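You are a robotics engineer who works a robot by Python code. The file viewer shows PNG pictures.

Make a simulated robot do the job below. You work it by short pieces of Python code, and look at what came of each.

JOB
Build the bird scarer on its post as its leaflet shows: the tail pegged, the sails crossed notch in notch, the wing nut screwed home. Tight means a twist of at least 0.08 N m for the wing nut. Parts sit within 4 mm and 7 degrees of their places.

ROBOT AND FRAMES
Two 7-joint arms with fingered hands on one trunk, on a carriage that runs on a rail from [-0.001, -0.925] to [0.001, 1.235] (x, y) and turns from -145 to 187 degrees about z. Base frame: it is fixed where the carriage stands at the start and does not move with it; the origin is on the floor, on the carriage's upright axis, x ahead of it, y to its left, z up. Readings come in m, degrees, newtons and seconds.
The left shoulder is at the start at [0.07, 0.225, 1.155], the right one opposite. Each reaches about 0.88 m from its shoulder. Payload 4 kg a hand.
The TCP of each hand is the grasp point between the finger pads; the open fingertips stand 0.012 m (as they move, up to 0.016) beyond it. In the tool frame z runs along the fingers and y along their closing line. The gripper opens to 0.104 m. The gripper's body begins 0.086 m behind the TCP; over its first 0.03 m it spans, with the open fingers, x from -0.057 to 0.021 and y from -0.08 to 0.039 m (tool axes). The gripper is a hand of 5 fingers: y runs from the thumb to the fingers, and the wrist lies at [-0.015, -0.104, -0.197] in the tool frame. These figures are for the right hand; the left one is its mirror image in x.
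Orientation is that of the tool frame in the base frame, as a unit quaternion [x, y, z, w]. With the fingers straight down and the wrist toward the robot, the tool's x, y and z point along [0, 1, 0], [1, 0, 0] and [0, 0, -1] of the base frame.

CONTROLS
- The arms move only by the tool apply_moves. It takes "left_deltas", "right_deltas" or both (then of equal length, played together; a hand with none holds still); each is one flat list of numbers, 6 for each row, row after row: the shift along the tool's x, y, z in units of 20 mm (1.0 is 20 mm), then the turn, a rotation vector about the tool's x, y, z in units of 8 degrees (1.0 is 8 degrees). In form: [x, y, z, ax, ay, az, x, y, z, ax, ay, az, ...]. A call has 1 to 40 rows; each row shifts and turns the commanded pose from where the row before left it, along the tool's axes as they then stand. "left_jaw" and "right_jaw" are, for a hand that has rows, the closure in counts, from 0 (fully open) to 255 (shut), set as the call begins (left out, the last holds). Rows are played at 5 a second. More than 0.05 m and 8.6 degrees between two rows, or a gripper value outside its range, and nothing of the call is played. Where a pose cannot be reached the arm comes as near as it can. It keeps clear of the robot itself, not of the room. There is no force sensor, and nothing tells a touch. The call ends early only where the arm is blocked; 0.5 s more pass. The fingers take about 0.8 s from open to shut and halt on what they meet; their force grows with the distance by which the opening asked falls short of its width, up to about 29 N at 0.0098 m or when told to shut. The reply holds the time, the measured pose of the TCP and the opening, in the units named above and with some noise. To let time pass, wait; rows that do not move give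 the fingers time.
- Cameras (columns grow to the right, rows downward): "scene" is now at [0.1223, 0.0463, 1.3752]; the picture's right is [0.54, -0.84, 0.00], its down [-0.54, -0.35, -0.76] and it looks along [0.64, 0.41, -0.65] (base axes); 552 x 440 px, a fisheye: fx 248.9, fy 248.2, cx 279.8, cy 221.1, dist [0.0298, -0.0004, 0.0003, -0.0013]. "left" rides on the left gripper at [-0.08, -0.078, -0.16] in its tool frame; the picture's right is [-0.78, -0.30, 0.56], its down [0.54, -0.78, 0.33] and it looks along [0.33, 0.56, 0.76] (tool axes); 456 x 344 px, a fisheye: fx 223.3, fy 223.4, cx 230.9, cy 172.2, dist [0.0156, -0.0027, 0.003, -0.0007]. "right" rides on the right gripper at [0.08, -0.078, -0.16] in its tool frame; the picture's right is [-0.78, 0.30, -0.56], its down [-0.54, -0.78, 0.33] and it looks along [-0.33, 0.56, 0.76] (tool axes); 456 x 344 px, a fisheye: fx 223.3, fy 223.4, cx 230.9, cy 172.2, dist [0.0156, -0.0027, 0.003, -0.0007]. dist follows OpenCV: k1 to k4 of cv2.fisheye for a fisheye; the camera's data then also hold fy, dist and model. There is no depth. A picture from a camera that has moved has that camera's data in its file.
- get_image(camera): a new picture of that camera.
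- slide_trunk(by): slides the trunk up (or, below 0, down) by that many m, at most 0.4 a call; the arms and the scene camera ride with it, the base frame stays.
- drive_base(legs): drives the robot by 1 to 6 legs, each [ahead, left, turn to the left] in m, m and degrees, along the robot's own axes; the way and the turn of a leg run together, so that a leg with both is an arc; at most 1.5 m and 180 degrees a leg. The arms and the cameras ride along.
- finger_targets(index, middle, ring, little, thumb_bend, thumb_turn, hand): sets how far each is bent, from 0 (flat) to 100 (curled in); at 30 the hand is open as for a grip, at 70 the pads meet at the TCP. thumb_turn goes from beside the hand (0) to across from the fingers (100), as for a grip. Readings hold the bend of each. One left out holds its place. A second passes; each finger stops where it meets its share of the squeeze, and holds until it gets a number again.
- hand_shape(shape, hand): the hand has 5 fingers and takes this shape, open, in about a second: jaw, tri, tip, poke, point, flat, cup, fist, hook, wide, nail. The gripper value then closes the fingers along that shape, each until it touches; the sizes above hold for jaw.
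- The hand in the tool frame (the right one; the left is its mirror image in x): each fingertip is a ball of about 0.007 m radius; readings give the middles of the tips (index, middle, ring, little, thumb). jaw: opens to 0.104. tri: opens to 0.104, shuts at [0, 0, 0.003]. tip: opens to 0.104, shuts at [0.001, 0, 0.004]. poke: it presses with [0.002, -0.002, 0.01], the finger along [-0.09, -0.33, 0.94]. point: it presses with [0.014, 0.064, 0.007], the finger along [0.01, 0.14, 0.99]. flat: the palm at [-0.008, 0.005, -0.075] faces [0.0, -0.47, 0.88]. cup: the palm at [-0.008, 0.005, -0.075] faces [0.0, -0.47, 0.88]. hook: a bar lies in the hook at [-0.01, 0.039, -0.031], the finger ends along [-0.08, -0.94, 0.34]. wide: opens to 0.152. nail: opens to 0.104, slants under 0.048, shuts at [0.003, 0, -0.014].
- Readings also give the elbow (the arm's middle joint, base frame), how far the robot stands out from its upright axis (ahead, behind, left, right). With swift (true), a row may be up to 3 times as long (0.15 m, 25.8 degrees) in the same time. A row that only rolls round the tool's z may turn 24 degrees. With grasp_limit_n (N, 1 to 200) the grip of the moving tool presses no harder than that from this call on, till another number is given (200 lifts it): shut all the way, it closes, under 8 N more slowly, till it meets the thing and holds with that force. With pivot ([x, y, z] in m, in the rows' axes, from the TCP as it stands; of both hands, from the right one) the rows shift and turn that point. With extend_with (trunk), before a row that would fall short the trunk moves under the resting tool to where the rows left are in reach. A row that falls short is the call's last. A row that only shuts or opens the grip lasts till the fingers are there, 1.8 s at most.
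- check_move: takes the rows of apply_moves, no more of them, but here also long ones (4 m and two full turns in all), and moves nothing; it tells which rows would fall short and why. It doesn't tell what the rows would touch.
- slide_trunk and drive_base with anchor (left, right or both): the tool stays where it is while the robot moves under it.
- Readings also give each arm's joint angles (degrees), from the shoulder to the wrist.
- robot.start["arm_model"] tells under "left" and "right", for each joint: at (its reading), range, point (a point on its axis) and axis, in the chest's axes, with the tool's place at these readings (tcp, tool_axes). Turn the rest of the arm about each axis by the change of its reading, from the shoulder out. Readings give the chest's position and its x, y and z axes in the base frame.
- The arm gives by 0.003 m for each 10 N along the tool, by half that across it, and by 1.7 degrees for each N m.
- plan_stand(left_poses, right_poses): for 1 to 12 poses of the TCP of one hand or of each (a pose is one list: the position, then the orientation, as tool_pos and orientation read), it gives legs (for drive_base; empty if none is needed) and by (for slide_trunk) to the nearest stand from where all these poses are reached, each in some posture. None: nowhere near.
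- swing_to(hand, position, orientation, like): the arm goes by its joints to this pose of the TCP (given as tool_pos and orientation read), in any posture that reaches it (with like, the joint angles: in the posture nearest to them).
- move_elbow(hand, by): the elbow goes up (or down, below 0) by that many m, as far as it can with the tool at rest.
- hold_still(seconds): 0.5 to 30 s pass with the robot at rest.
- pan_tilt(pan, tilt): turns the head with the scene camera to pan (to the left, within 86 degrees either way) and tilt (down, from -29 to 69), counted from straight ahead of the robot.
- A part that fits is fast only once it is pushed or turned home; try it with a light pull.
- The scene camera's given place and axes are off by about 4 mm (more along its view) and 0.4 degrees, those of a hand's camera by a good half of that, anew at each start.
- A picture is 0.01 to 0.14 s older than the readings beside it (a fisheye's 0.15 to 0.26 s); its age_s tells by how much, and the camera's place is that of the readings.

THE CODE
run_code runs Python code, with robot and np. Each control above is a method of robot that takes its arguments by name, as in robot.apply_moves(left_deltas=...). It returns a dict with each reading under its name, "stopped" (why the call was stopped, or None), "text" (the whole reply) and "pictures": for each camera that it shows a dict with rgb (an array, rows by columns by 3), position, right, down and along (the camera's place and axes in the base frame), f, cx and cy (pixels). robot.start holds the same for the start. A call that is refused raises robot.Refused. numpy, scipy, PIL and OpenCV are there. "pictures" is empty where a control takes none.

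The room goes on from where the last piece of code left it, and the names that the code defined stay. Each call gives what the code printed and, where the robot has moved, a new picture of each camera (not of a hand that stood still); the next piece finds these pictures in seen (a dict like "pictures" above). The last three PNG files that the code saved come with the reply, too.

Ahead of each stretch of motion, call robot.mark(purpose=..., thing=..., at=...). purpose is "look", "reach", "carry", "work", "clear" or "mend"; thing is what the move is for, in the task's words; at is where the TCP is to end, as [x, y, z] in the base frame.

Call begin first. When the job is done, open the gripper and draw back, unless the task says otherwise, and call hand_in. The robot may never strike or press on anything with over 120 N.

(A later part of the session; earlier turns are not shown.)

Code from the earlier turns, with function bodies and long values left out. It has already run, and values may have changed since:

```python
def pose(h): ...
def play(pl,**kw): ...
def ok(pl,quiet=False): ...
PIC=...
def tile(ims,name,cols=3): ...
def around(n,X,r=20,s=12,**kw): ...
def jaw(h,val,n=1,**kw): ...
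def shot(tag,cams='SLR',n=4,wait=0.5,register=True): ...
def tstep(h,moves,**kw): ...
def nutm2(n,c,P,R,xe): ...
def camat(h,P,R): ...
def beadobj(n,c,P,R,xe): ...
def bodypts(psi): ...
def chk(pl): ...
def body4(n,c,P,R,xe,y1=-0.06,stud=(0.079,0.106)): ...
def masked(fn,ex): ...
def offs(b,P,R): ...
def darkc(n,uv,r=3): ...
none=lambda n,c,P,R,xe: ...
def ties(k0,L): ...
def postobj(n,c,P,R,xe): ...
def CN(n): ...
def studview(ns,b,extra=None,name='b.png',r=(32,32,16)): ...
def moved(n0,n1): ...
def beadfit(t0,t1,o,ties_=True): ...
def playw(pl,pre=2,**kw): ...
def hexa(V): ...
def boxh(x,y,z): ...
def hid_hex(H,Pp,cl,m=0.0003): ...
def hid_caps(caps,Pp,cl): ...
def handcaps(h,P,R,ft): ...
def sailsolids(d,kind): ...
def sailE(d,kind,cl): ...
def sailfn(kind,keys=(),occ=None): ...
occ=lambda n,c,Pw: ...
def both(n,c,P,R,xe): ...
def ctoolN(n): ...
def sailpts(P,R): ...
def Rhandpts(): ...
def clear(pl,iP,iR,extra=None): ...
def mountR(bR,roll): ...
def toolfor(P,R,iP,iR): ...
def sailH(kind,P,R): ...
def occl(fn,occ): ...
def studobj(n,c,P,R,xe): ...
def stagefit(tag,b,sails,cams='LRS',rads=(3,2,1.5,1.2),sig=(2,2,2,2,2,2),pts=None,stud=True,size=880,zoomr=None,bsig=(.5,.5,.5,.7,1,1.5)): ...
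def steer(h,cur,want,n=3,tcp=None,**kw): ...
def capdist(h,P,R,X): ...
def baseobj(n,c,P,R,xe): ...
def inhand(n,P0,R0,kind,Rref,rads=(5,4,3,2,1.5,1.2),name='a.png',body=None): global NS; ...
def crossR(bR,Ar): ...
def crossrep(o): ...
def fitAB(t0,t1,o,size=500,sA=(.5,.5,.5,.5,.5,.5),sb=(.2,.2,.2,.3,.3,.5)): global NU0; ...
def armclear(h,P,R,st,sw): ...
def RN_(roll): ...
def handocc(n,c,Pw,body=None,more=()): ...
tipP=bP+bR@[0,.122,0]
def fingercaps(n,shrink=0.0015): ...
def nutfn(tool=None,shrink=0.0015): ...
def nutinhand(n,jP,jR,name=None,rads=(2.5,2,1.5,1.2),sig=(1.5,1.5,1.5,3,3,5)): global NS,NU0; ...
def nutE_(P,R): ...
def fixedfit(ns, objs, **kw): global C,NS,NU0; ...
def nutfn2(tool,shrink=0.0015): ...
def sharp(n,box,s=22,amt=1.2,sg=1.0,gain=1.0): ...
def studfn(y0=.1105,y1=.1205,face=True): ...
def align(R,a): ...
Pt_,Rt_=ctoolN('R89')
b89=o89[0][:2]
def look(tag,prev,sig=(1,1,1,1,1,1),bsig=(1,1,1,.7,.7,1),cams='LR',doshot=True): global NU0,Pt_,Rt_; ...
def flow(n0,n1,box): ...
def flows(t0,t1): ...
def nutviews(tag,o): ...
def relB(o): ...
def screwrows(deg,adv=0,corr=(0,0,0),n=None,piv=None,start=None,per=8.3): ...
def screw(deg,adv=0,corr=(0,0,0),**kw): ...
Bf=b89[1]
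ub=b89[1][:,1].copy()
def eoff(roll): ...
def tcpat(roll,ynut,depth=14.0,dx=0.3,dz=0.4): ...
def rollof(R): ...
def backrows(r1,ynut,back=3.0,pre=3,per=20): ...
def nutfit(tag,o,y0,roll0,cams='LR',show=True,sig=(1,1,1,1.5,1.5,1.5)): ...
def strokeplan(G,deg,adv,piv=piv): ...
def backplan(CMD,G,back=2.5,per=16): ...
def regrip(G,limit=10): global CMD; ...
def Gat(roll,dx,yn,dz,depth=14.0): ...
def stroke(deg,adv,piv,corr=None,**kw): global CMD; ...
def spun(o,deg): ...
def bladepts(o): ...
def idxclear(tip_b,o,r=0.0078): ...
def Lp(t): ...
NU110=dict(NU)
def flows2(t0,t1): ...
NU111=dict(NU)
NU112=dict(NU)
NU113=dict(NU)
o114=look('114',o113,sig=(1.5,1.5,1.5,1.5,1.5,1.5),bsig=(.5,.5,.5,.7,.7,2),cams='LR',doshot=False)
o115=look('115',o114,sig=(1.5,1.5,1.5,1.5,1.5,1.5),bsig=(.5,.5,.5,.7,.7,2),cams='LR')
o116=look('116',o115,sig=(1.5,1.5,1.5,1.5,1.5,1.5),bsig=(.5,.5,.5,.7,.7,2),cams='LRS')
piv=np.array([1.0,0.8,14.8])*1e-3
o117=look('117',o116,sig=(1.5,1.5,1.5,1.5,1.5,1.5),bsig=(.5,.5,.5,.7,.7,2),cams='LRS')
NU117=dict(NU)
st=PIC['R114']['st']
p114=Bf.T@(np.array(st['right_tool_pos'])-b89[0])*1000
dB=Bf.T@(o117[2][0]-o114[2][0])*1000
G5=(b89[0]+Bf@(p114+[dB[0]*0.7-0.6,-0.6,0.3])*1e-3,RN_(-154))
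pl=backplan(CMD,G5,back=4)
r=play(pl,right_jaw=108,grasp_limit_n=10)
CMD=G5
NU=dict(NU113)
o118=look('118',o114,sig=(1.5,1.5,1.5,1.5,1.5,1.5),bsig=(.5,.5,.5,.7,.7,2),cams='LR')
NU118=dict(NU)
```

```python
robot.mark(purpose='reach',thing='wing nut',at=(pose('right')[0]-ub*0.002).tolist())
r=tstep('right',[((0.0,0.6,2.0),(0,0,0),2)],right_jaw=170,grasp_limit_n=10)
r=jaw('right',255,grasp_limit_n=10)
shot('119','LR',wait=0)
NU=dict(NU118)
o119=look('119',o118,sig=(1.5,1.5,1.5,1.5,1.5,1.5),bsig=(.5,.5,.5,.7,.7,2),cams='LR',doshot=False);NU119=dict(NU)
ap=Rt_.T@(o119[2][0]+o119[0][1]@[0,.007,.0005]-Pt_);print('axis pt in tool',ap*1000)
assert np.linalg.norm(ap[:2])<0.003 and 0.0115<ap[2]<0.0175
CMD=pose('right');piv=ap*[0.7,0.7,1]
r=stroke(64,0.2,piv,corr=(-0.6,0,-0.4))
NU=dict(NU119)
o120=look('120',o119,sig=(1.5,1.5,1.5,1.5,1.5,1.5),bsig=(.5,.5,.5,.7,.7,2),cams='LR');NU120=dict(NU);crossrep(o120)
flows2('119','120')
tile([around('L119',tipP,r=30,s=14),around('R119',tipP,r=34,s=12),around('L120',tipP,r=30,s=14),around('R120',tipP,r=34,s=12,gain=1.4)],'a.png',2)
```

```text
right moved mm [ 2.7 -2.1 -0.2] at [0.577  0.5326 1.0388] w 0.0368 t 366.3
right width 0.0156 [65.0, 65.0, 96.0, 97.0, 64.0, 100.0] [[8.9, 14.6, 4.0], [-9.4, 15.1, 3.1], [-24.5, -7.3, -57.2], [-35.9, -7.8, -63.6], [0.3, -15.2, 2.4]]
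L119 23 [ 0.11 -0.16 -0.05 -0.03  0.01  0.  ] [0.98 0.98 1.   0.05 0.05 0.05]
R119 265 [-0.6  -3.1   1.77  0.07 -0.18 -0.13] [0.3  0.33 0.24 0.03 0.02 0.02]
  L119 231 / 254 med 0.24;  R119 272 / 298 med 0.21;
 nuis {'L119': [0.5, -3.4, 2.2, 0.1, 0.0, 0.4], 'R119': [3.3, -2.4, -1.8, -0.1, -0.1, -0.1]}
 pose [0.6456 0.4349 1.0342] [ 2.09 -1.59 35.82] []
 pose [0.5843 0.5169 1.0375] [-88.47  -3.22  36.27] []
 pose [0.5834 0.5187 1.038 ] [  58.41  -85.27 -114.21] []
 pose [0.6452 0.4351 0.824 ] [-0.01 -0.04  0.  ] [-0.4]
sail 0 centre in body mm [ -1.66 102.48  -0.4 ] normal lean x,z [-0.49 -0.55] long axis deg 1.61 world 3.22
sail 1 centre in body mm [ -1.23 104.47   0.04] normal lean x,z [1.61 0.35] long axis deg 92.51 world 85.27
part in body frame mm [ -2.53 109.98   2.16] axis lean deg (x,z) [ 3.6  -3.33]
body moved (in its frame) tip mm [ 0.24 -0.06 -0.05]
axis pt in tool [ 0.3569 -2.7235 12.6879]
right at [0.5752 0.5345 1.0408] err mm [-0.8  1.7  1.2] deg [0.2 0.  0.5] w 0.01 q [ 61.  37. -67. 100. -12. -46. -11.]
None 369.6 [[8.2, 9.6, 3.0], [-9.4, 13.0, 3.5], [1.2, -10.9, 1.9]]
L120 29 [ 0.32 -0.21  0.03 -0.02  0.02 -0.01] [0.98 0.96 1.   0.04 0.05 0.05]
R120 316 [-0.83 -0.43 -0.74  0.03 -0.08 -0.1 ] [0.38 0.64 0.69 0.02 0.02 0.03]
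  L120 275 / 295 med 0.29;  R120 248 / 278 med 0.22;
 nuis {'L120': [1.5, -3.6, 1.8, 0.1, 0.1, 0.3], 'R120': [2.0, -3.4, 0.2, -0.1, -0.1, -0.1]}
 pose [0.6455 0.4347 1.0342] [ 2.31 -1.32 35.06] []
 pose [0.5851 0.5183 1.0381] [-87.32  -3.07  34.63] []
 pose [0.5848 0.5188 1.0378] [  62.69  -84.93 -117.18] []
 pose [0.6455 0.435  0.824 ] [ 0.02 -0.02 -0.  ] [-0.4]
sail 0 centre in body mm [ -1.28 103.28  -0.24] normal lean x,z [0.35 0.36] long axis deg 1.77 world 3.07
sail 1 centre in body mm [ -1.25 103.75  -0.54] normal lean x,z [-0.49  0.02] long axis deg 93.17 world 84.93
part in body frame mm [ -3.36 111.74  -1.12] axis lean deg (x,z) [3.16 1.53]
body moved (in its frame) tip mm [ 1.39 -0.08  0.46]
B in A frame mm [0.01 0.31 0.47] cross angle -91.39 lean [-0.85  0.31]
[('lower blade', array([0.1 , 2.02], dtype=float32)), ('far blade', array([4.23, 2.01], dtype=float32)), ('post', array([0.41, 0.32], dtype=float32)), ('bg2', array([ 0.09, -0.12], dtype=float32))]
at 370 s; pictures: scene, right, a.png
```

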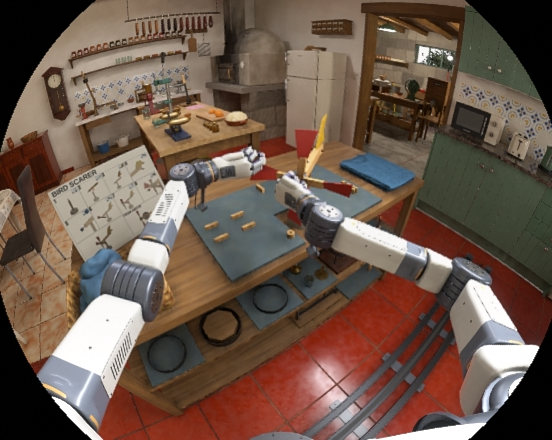

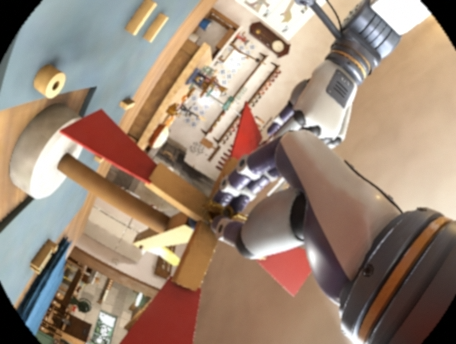

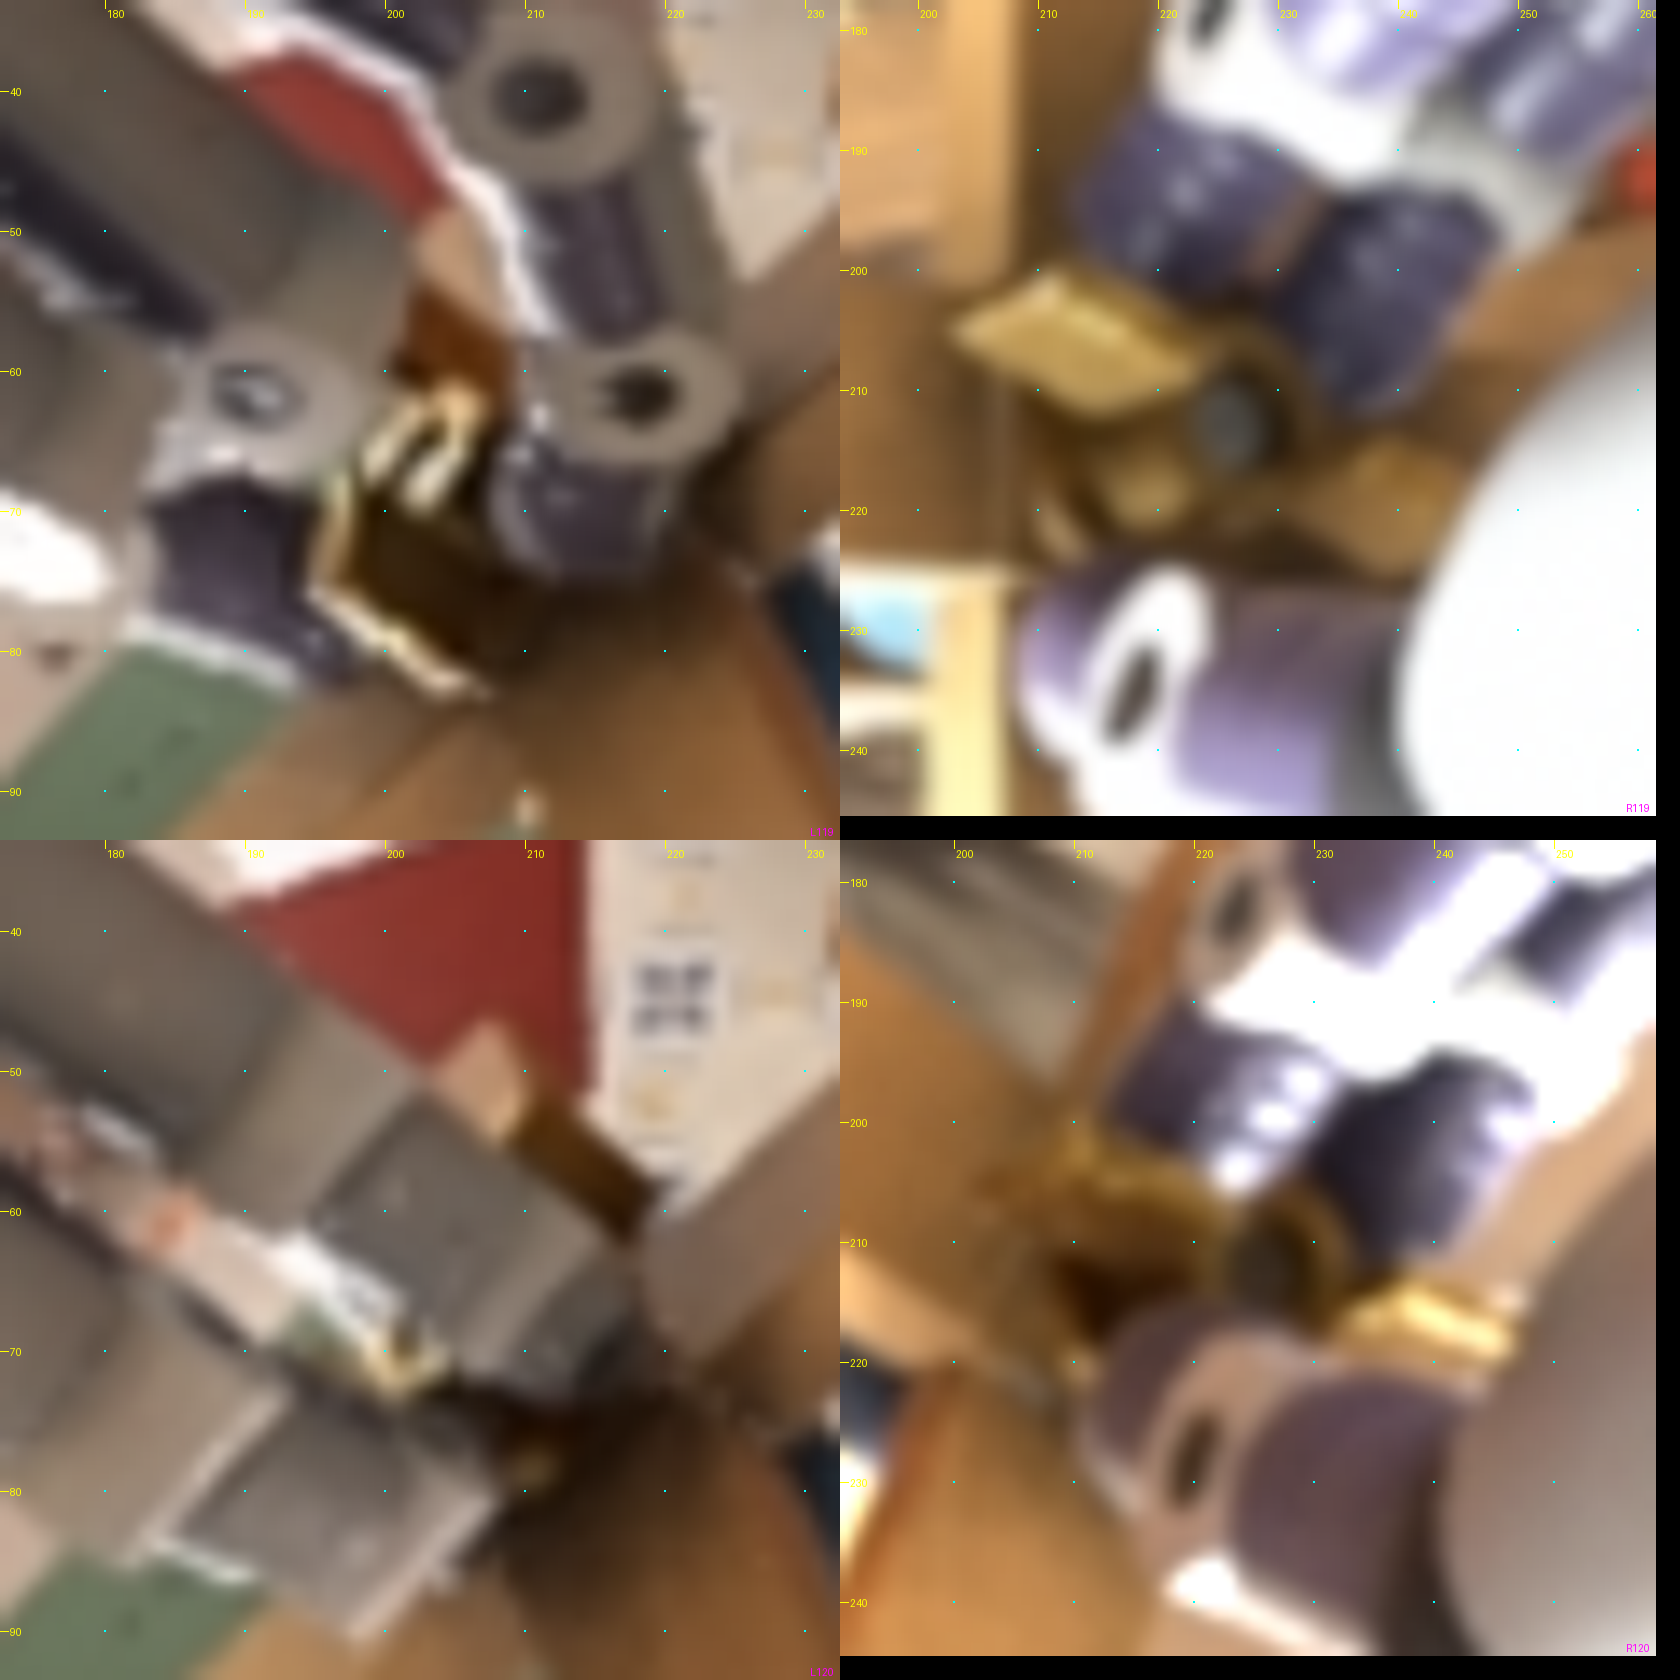

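```python
piv=np.array([-0.3,-0.6,14.0])*1e-3
r=stroke(64,0.2,piv,corr=(-0.4,0,-1.2))
NU=dict(NU111)
o121=look('121',o120,sig=(1.5,1.5,1.5,1.5,1.5,1.5),bsig=(.5,.5,.5,.7,.7,2),cams='LRS');NU121=dict(NU);crossrep(o121)
flows2('120','121')
tile([around('L121',tipP,r=30,s=14),around('R121',tipP,r=34,s=12,gain=1.6)],'a.png',2)
```

```text
right at [0.5756 0.5326 1.0418] err mm [-0.1  0.2  2.7] deg [-0.2 -0.3  0.5] w 0.0083 q [ 36.  16. -41.  86. -85. -46.  71.]
None 372.3 [[8.5, 9.8, 3.9], [-9.4, 13.0, 3.5], [0.9, -12.8, 2.6]]
L121 32 [ 0.14 -0.41 -0.02 -0.03 -0.01 -0.01] [0.98 0.97 1.   0.04 0.05 0.05]
R121 125 [ 0.92  1.53 -1.41 -0.03  0.   -0.13] [0.83 0.71 0.84 0.03 0.03 0.04]
S121 1027 [-1.05  0.94 -0.74  0.09  0.02 -0.06] [0.47 0.19 0.33 0.01 0.02 0.01]
  L121 273 / 296 med 0.3;  R121 209 / 239 med 0.2;  S121 210 / 214 med 0.2;
 nuis {'L121': [0.7, -4.7, 4.6, 0.5, -0.1, 0.2], 'R121': [0.3, -4.8, -0.2, -0.1, -0.1, -0.1], 'S121': [1.1, -1.0, -0.3, -0.0, -0.0, 0.0]}
 pose [0.6453 0.4344 1.0344] [ 2.04 -0.48 35.85] []
 pose [0.5847 0.5171 1.0373] [-88.17  -2.67  35.7 ] []
 pose [0.5846 0.5177 1.0372] [  59.45  -85.45 -113.38] []
 pose [0.6464 0.4353 0.824 ] [0.01 0.03 0.  ] [-0.3]
sail 0 centre in body mm [ -0.61 102.53  -0.73] normal lean x,z [ 0.08 -0.21] long axis deg 2.19 world 2.67
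sail 1 centre in body mm [ -0.37 103.12  -0.84] normal lean x,z [-0.28  0.27] long axis deg 93.42 world 85.45
part in body frame mm [  0.41 111.16  -3.37] axis lean deg (x,z) [-0.54  4.28]
body moved (in its frame) tip mm [-1.94 -0.15 -0.33]
B in A frame mm [0.24 0.12 0.58] cross angle -91.23 lean [-0.34 -0.5 ]
[('lower blade', array([-0.02, -0.82], dtype=float32)), ('far blade', array([-2.87, -1.11], dtype=float32)), ('post', array([0.11, 0.24], dtype=float32)), ('bg2', array([0.01, 0.08], dtype=float32))]
at 373 s; pictures: scene, right, a.png
```

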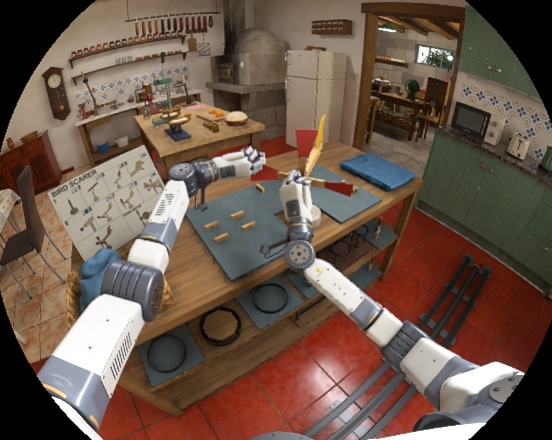

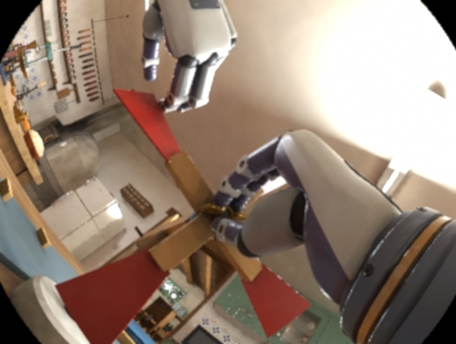

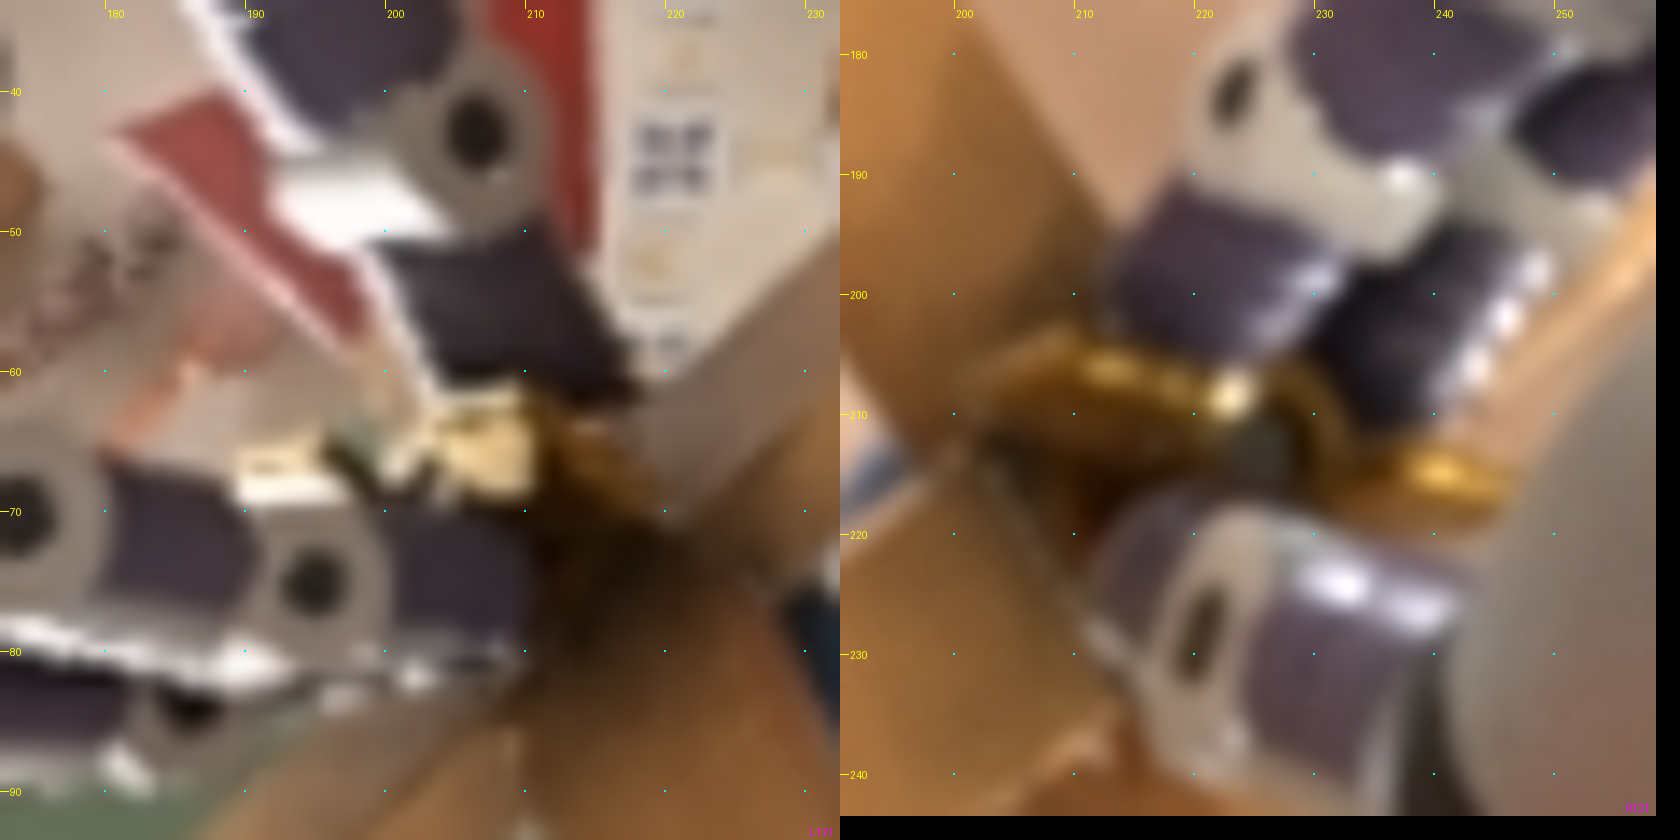

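```python
r=stroke(48,0.1,piv,corr=(-0.2,0,-0.8))
NU=dict(NU117)
o122=look('122',o121,sig=(1.5,1.5,1.5,1.5,1.5,1.5),bsig=(.5,.5,.5,.7,.7,2),cams='LRS');NU122=dict(NU);crossrep(o122)
flows2('121','122')
tile([around('L122',tipP,r=30,s=14),around('R122',tipP,r=34,s=12,gain=1.6),around('L112',tipP,r=30,s=14),around('R112',tipP,r=34,s=12,gain=1.6)],'a.png',2)
```

```text
right at [0.5754 0.5319 1.0386] err mm [0.2 0.  0.1] deg [-0.2 -0.2  0.2] w 0.0088 q [ 40.   1. -38.  69. -97. -73. 115.]
None 374.4 [[9.0, 8.5, 3.1], [-10.8, 13.3, 3.5], [0.9, -12.8, 2.6]]
L122 31 [-0.42 -1.2  -0.53 -0.01 -0.01 -0.02] [0.91 0.77 0.98 0.04 0.05 0.05]
R122 0 [0. 0. 0. 0. 0. 0.] [1.   1.   1.   0.06 0.06 0.06]
S122 996 [-1.27  1.17 -0.42  0.11  0.03 -0.06] [0.46 0.19 0.34 0.01 0.02 0.01]
  L122 254 / 271 med 0.2;  R122 221 / 251 med 0.24;  S122 237 / 247 med 0.18;
 nuis {'L122': [-0.6, -3.0, 4.5, 0.5, -0.4, 0.4], 'R122': [3.4, -2.2, 1.0, 0.0, 0.1, -0.1], 'S122': [1.4, -0.2, -0.6, -0.0, -0.0, 0.0]}
 pose [0.6455 0.4344 1.0345] [ 1.99  0.29 36.94] []
 pose [0.5844 0.5151 1.0369] [-88.58  -2.8   36.31] []
 pose [0.5843 0.5168 1.0368] [  63.61  -85.03 -115.87] []
 pose [0.6461 0.4356 0.824 ] [-0.01  0.04 -0.  ] [-0.2]
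sail 0 centre in body mm [ -0.32 101.23  -1.17] normal lean x,z [ 0.56 -0.56] long axis deg 3.11 world 2.8
sail 1 centre in body mm [  0.63 102.7   -1.31] normal lean x,z [-0.9   0.22] long axis deg 94.72 world 85.03
part in body frame mm [  3.54 108.94  -2.83] axis lean deg (x,z) [-2.83  2.64]
body moved (in its frame) tip mm [-2.09 -0.13  0.04]
B in A frame mm [0.93 0.18 1.49] cross angle -91.6 lean [-1.41 -0.86]
[('lower blade', array([0.13, 0.42], dtype=float32)), ('far blade', array([-1.58,  0.01], dtype=float32)), ('post', array([0.16, 0.31], dtype=float32)), ('bg2', array([-0.05,  0.01], dtype=float32))]
at 376 s; pictures: scene, right, a.png
```

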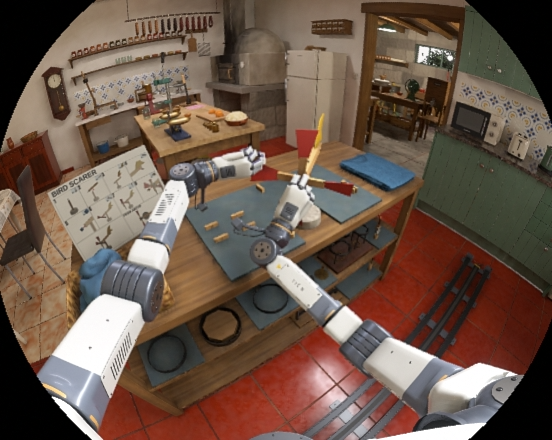

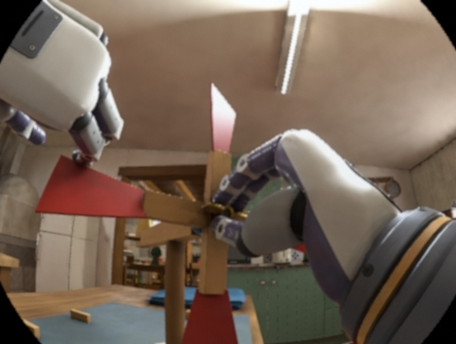

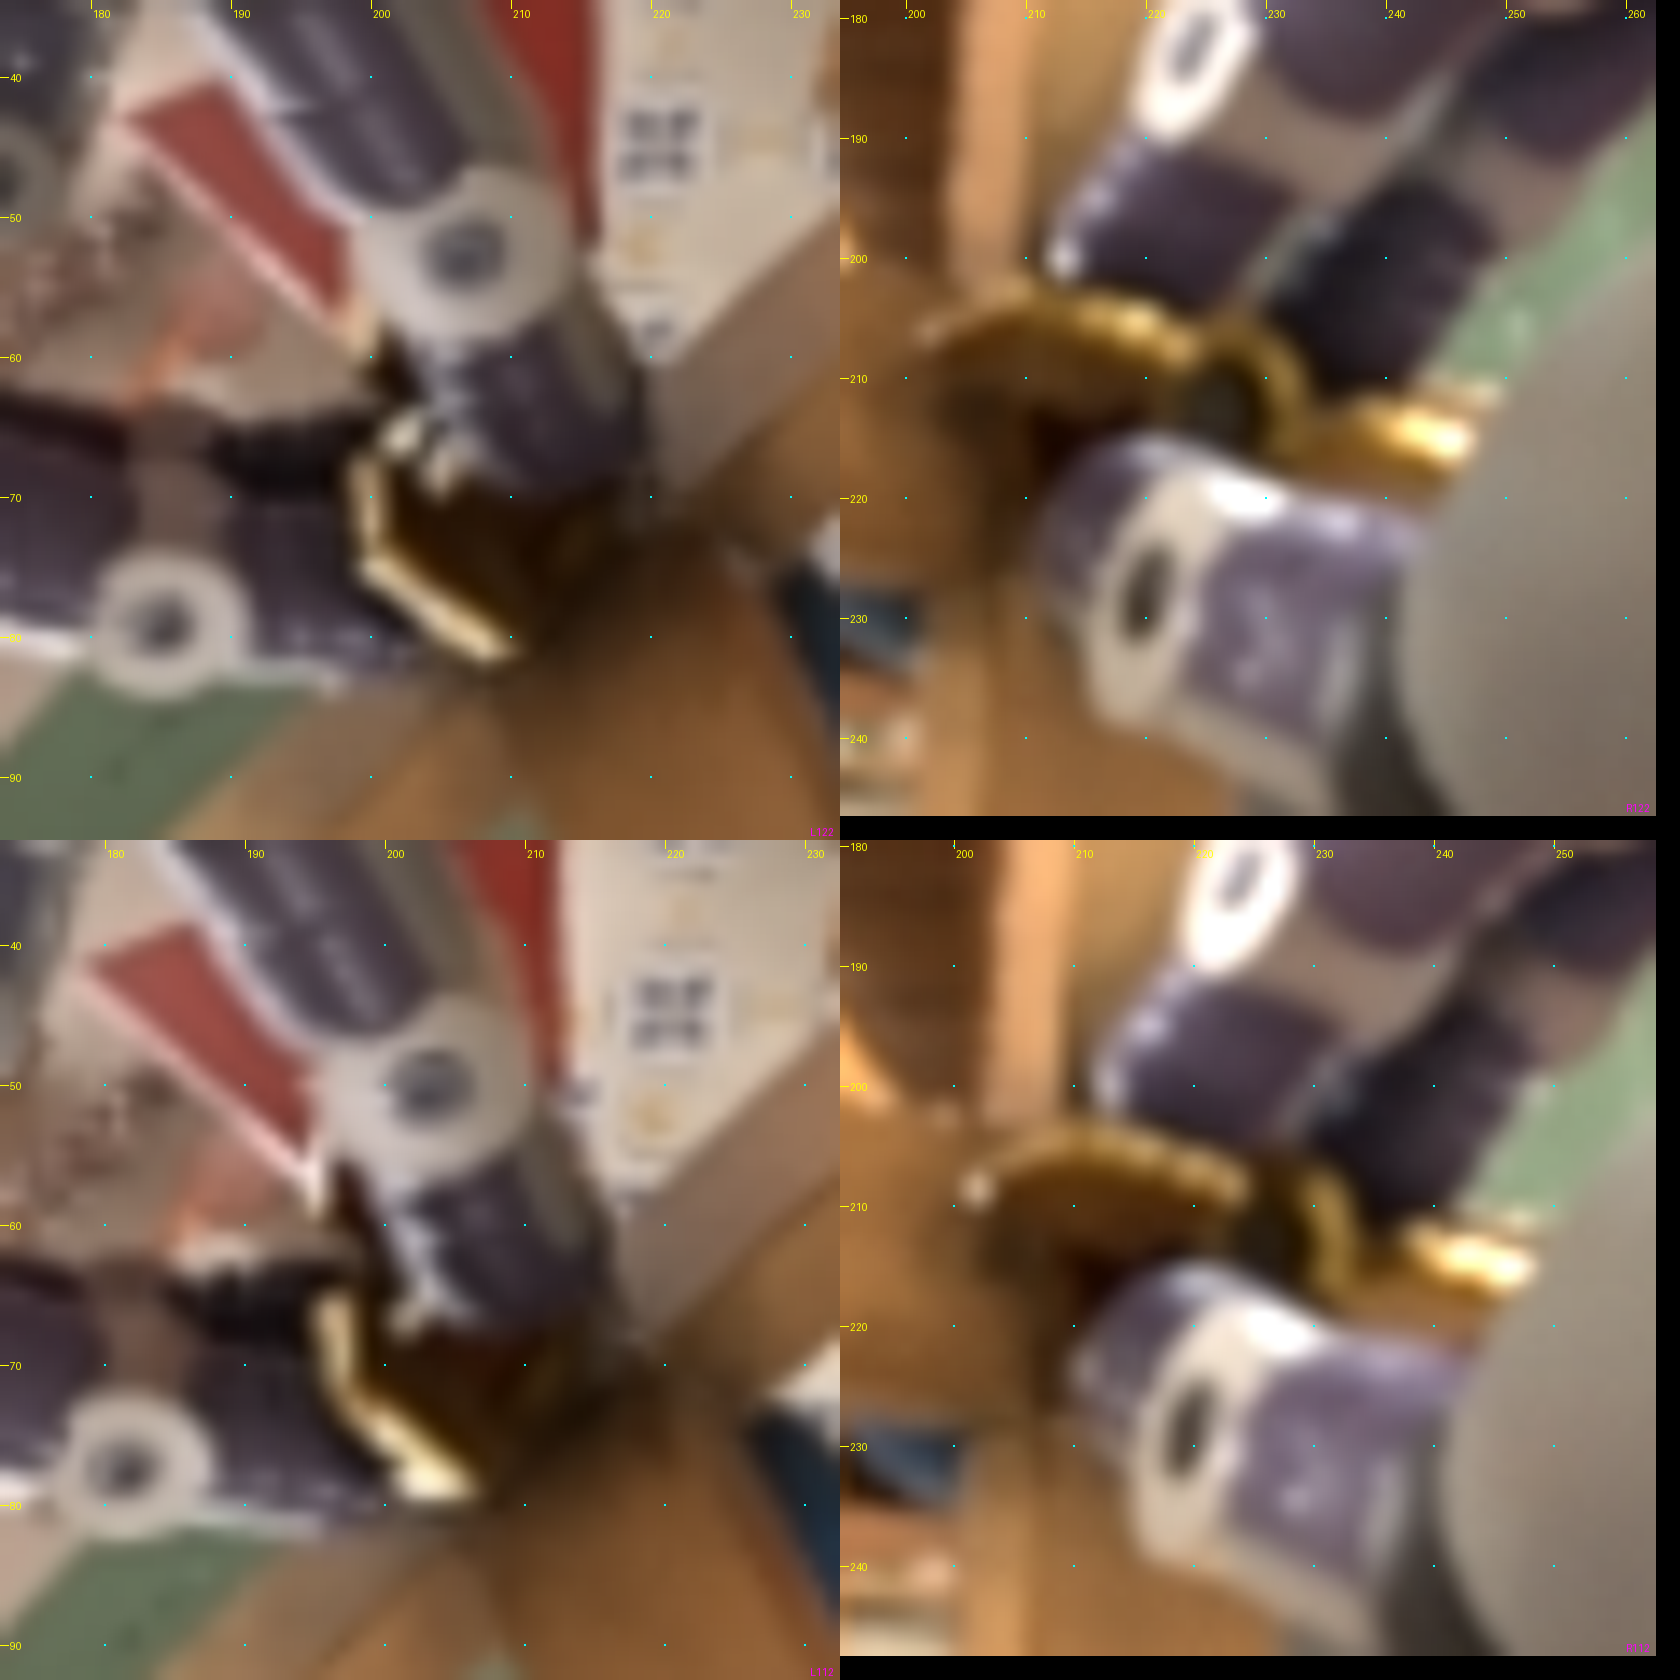

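```python
st=PIC['R114']['st'];p114=Bf.T@(np.array(st['right_tool_pos'])-b89[0])*1000;dB=Bf.T@(o122[2][0]-o114[2][0])*1000;print(p114,dB)
G6=(b89[0]+Bf@(p114+[dB[0]*0.7-0.6,-2.0,0.6])*1e-3,RN_(-169))
CMD=((CMD[0]+pose('right')[0])/2,CMD[1])
pl=backplan(CMD,G6,back=4);assert ok(pl,True)
robot.mark(purpose='reach',thing='wing nut',at=G6[0].tolist())
r=play(pl,right_jaw=108,grasp_limit_n=10);CMD=G6;print(r['stopped'])
NU=dict(NU113)
o123=look('123',o114,sig=(1.5,1.5,1.5,1.5,1.5,1.5),bsig=(1,1,.5,.7,.7,2),cams='LR');NU123=dict(NU);crossrep(o123)
n123=nutfit('123',o123,6.7,-169)
print('axis pt in tool',Rt_.T@(o123[2][0]+o123[0][1]@[0,.0067,.0005]-Pt_)*1000)
flows2('113','123');print('base',flow('L113','L123',(322,15,385,75)))
tile([around('L123',tipP,r=26,s=16),around('R123',tipP,r=34,s=12),around('L113',tipP,r=26,s=16),around('R113',tipP,r=34,s=12)],'a.png',2)
```

```text
[ -1.0648 123.2761   3.0028] [ 0.9959 -2.7836 -0.9758]
right at [0.5736 0.5324 1.043 ] err mm [ 0.3 -0.7  2.4] deg [-0.2  0.1  0.5] w 0.0591 q [ 91.  24. -92.  86.  39. -81. -82.]
None
L123 34 [-0.35  0.08 -0.28 -0.06 -0.   -0.02] [0.97 0.83 0.99 0.04 0.05 0.04]
R123 171 [ 0.29 -2.29 -0.82  0.01 -0.02 -0.1 ] [0.54 0.65 0.67 0.02 0.03 0.03]
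  L123 262 / 286 med 0.28;  R123 292 / 309 med 0.23;
 nuis {'L123': [2.8, -5.6, 3.3, 0.2, 0.2, 0.2], 'R123': [2.8, -5.0, -0.4, -0.2, -0.2, -0.1]}
 pose [0.6456 0.4347 1.0344] [ 1.88 -1.23 36.35] []
 pose [0.5826 0.5165 1.0375] [-88.7   -2.91  36.74] []
 pose [0.5826 0.5184 1.0373] [  59.98  -85.41 -114.48] []
 pose [0.6456 0.4348 0.824 ] [ 0.01 -0.03 -0.  ] [-0.3]
sail 0 centre in body mm [ -2.22 103.28  -0.17] normal lean x,z [-0.42 -0.57] long axis deg 1.67 world 2.91
sail 1 centre in body mm [ -1.09 104.82  -0.47] normal lean x,z [0.82 0.4 ] long axis deg 92.78 world 85.41
part in body frame mm [ -3.19 115.19   6.32] axis lean deg (x,z) [ 2.62 -3.73]
body moved (in its frame) tip mm [-0.03 -0.35  0.01]
B in A frame mm [1.13 0.31 1.53] cross angle -91.11 lean [ 1.28 -0.93]
  L123 101 / 133 med 0.58;  R123 105 / 137 med 0.44;
 nuis {'L123': [0.0, -0.0, -0.1, 0.0, -0.0, 0.0], 'R123': [0.0, 0.0, 0.1, -0.0, -0.0, 0.0]}
 pose [0.5791 0.5241 1.0388] [  92.88   12.56 -142.89] []
nut from B centre [0.65 6.71 1.3 ] lean [-0.2 -4.7] wing roll -167.4 | in tool [-0.9  1.1 17.8] [ 4.6 -1.2  1.9]
axis pt in tool [-0.1747  1.819  17.8584]
[('lower blade', array([0.09, 4.5 ], dtype=float32)), ('far blade', array([1.93, 1.61], dtype=float32)), ('post', array([1.13, 1.54], dtype=float32)), ('bg2', array([-0.01,  0.05], dtype=float32))]
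base [0.75 2.03]
at 382 s; pictures: scene, right, b.png, a.png
```

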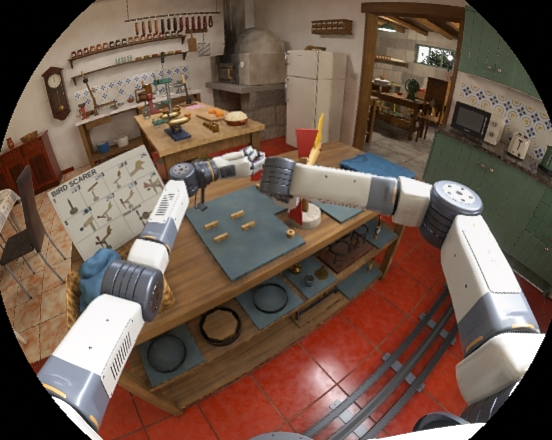

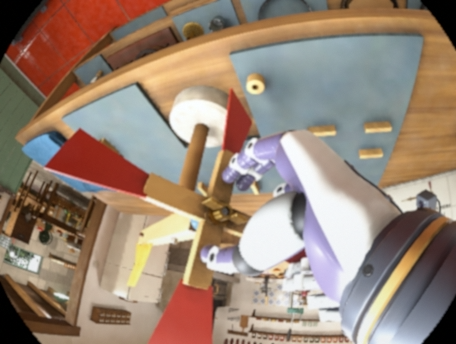

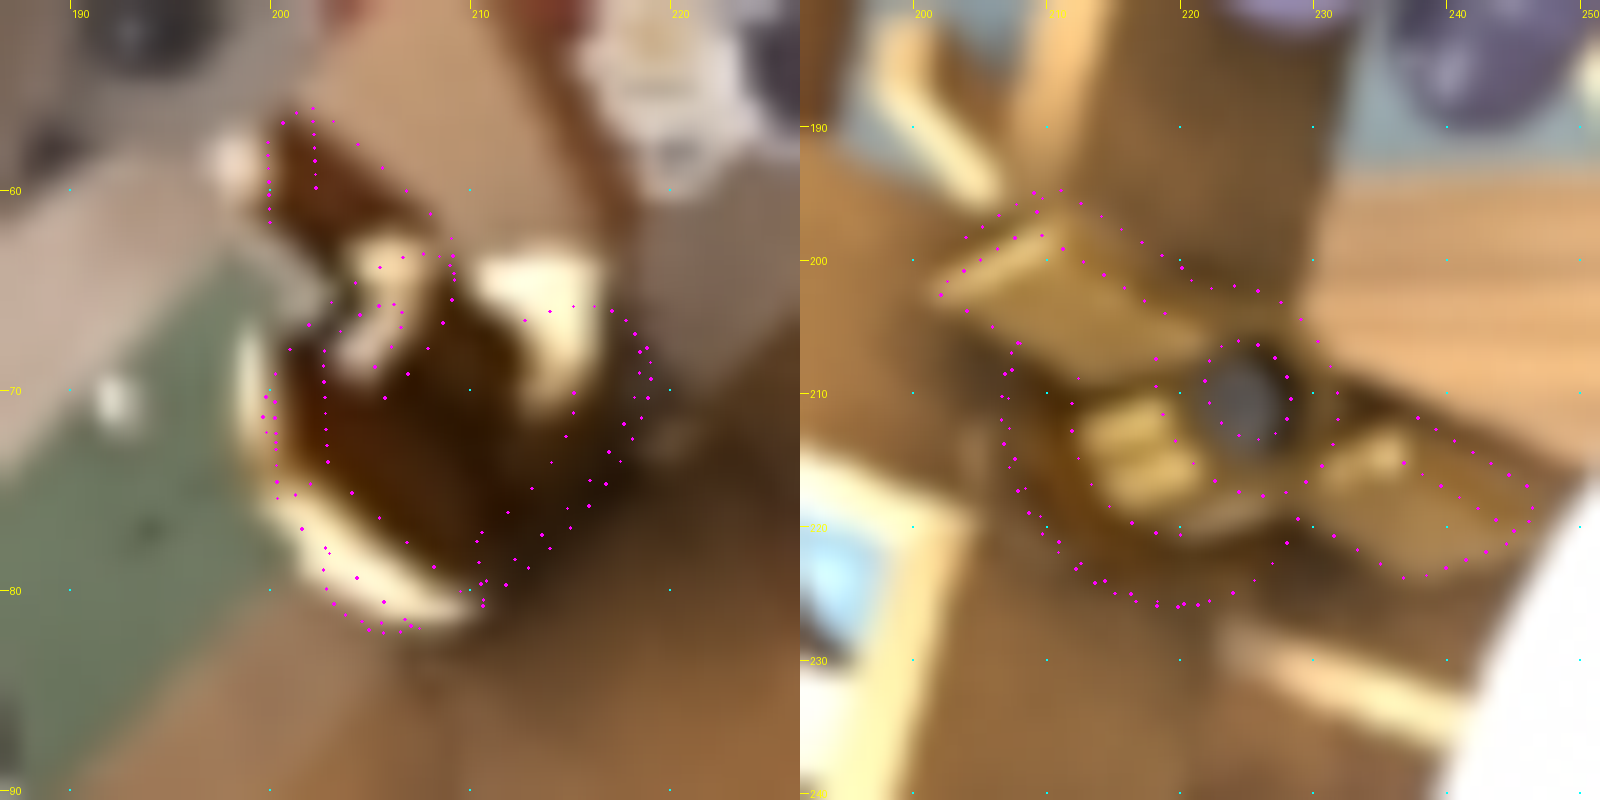

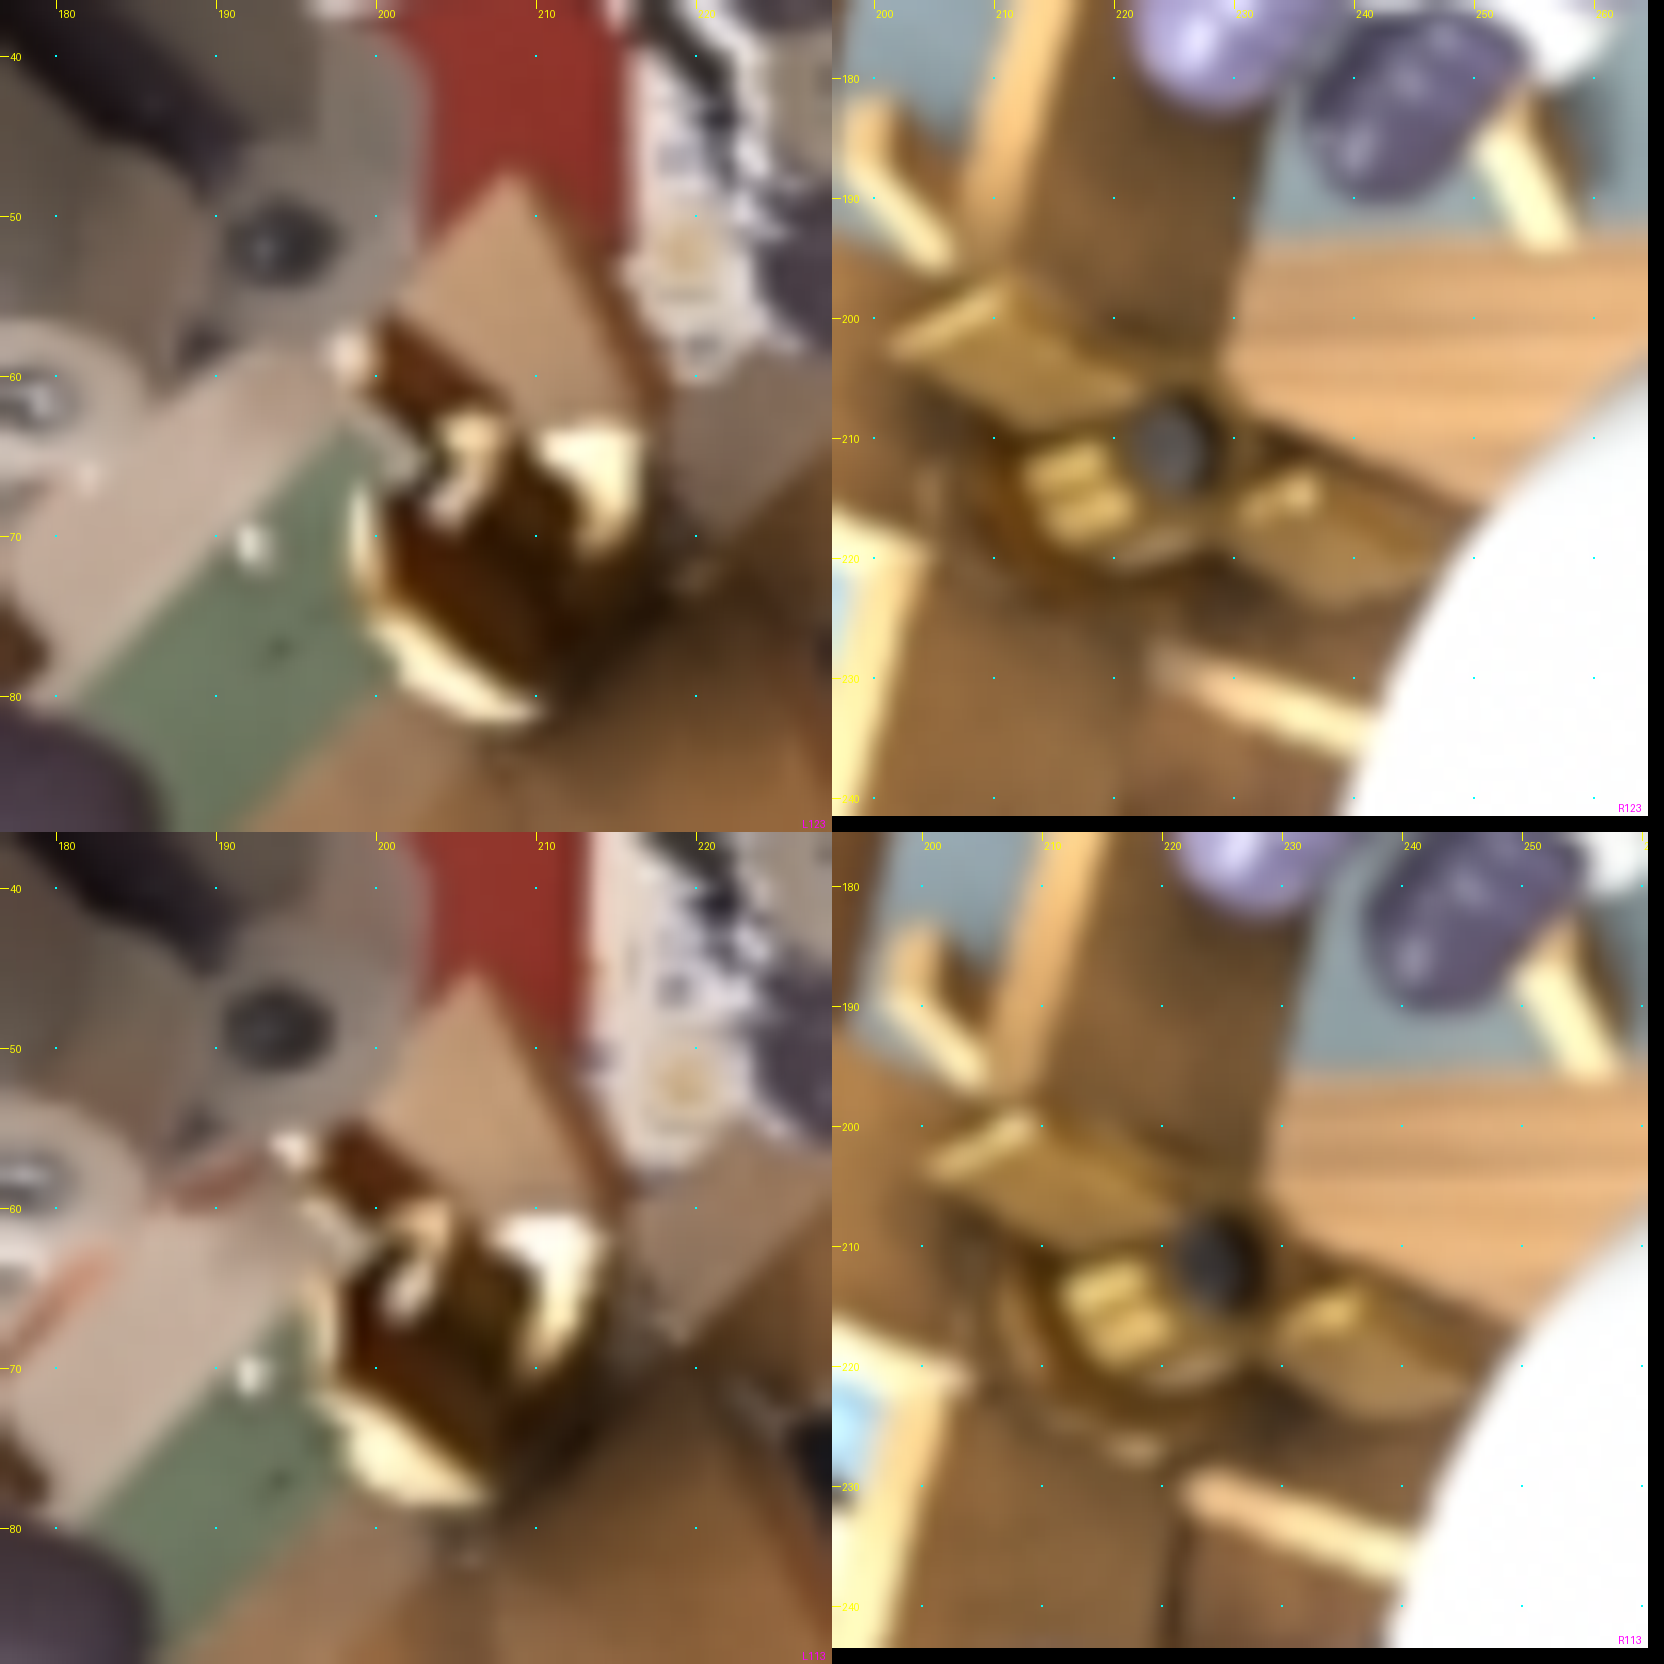

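```python
robot.mark(purpose='reach',thing='wing nut',at=(pose('right')[0]-ub*0.002).tolist())
r=tstep('right',[((0.0,1.6,2.2),(0,0,0),2)],right_jaw=170,grasp_limit_n=10)
r=jaw('right',255,n=2,grasp_limit_n=10)
shot('124','LR',wait=0)
NU=dict(NU123)
o124=look('124',o123,sig=(1.5,1.5,1.5,1.5,1.5,1.5),bsig=(1,1,.5,.7,.7,2),cams='LR',doshot=False);NU124=dict(NU)
ap=Rt_.T@(o124[2][0]+o124[0][1]@[0,.007,.0005]-Pt_);print('axis pt in tool',ap*1000)
assert np.linalg.norm(ap[:2])<0.003 and 0.0115<ap[2]<0.0175
CMD=pose('right');piv=ap*[0.6,0.6,1]
r=stroke(96,-0.2,piv,corr=(-0.8,0,-0.8))
NU=dict(NU110)
o125=look('125',o124,sig=(1.5,1.5,1.5,1.5,1.5,1.5),bsig=(1,1,.5,.7,.7,2),cams='LRS');NU125=dict(NU);crossrep(o125)
flows2('124','125')
tile([around('L124',tipP,r=30,s=14),around('R124',tipP,r=34,s=12),around('L125',tipP,r=30,s=14),around('R125',tipP,r=34,s=12,gain=1.4)],'a.png',2)
```

```text
right moved mm [ 1.2 -0.6 -2. ] at [0.5745 0.5316 1.0415] w 0.0372 t 382.4
right width 0.0075 [68.0, 67.0, 96.0, 97.0, 66.0, 100.0] [[9.6, 8.8, 3.6], [-9.2, 11.3, 3.6], [-24.2, -6.4, -57.3], [-36.2, -7.6, -63.4], [-0.3, -14.2, 2.8]]
L124 32 [-0.11 -0.76 -0.27 -0.03 -0.   -0.04] [0.98 0.71 0.98 0.04 0.05 0.04]
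R124 185 [ 0.21 -1.35  0.37  0.11 -0.13 -0.14] [0.56 0.65 0.65 0.02 0.03 0.03]
  L124 240 / 263 med 0.27;  R124 281 / 292 med 0.2;
 nuis {'L124': [1.6, -1.8, 2.8, 0.4, 0.2, 0.5], 'R124': [3.1, -4.5, 0.5, -0.2, -0.1, -0.1]}
 pose [0.6465 0.4347 1.0344] [ 2.18 -1.09 36.98] []
 pose [0.584  0.515  1.0376] [-89.01  -2.81  37.52] []
 pose [0.5824 0.5171 1.0381] [  60.55  -85.52 -113.96] []
 pose [0.6451 0.4354 0.824 ] [-0.02 -0.05  0.  ] [-0.4]
sail 0 centre in body mm [ -1.49 101.77  -0.62] normal lean x,z [-0.57 -1.18] long axis deg 1.7 world 2.81
sail 1 centre in body mm [ -1.52 104.47  -0.17] normal lean x,z [0.36 0.01] long axis deg 92.83 world 85.52
part in body frame mm [ -0.88 112.47   2.52] axis lean deg (x,z) [ 3.19 -3.98]
body moved (in its frame) tip mm [-0.62 -0.51  0.68]
axis pt in tool [ 1.8611 -2.6658 15.1841]
Traceback (most recent call last):
  File "code218", line 8, in <module>
    assert np.linalg.norm(ap[:2])<0.003 and 0.0115<ap[2]<0.0175
           ^^^^^^^^^^^^^^^^^^^^^^^^^^^^^^^^^^^^^^^^^^^^^^^^^^^^
AssertionError
at 384 s; pictures: scene, right, a.png
```

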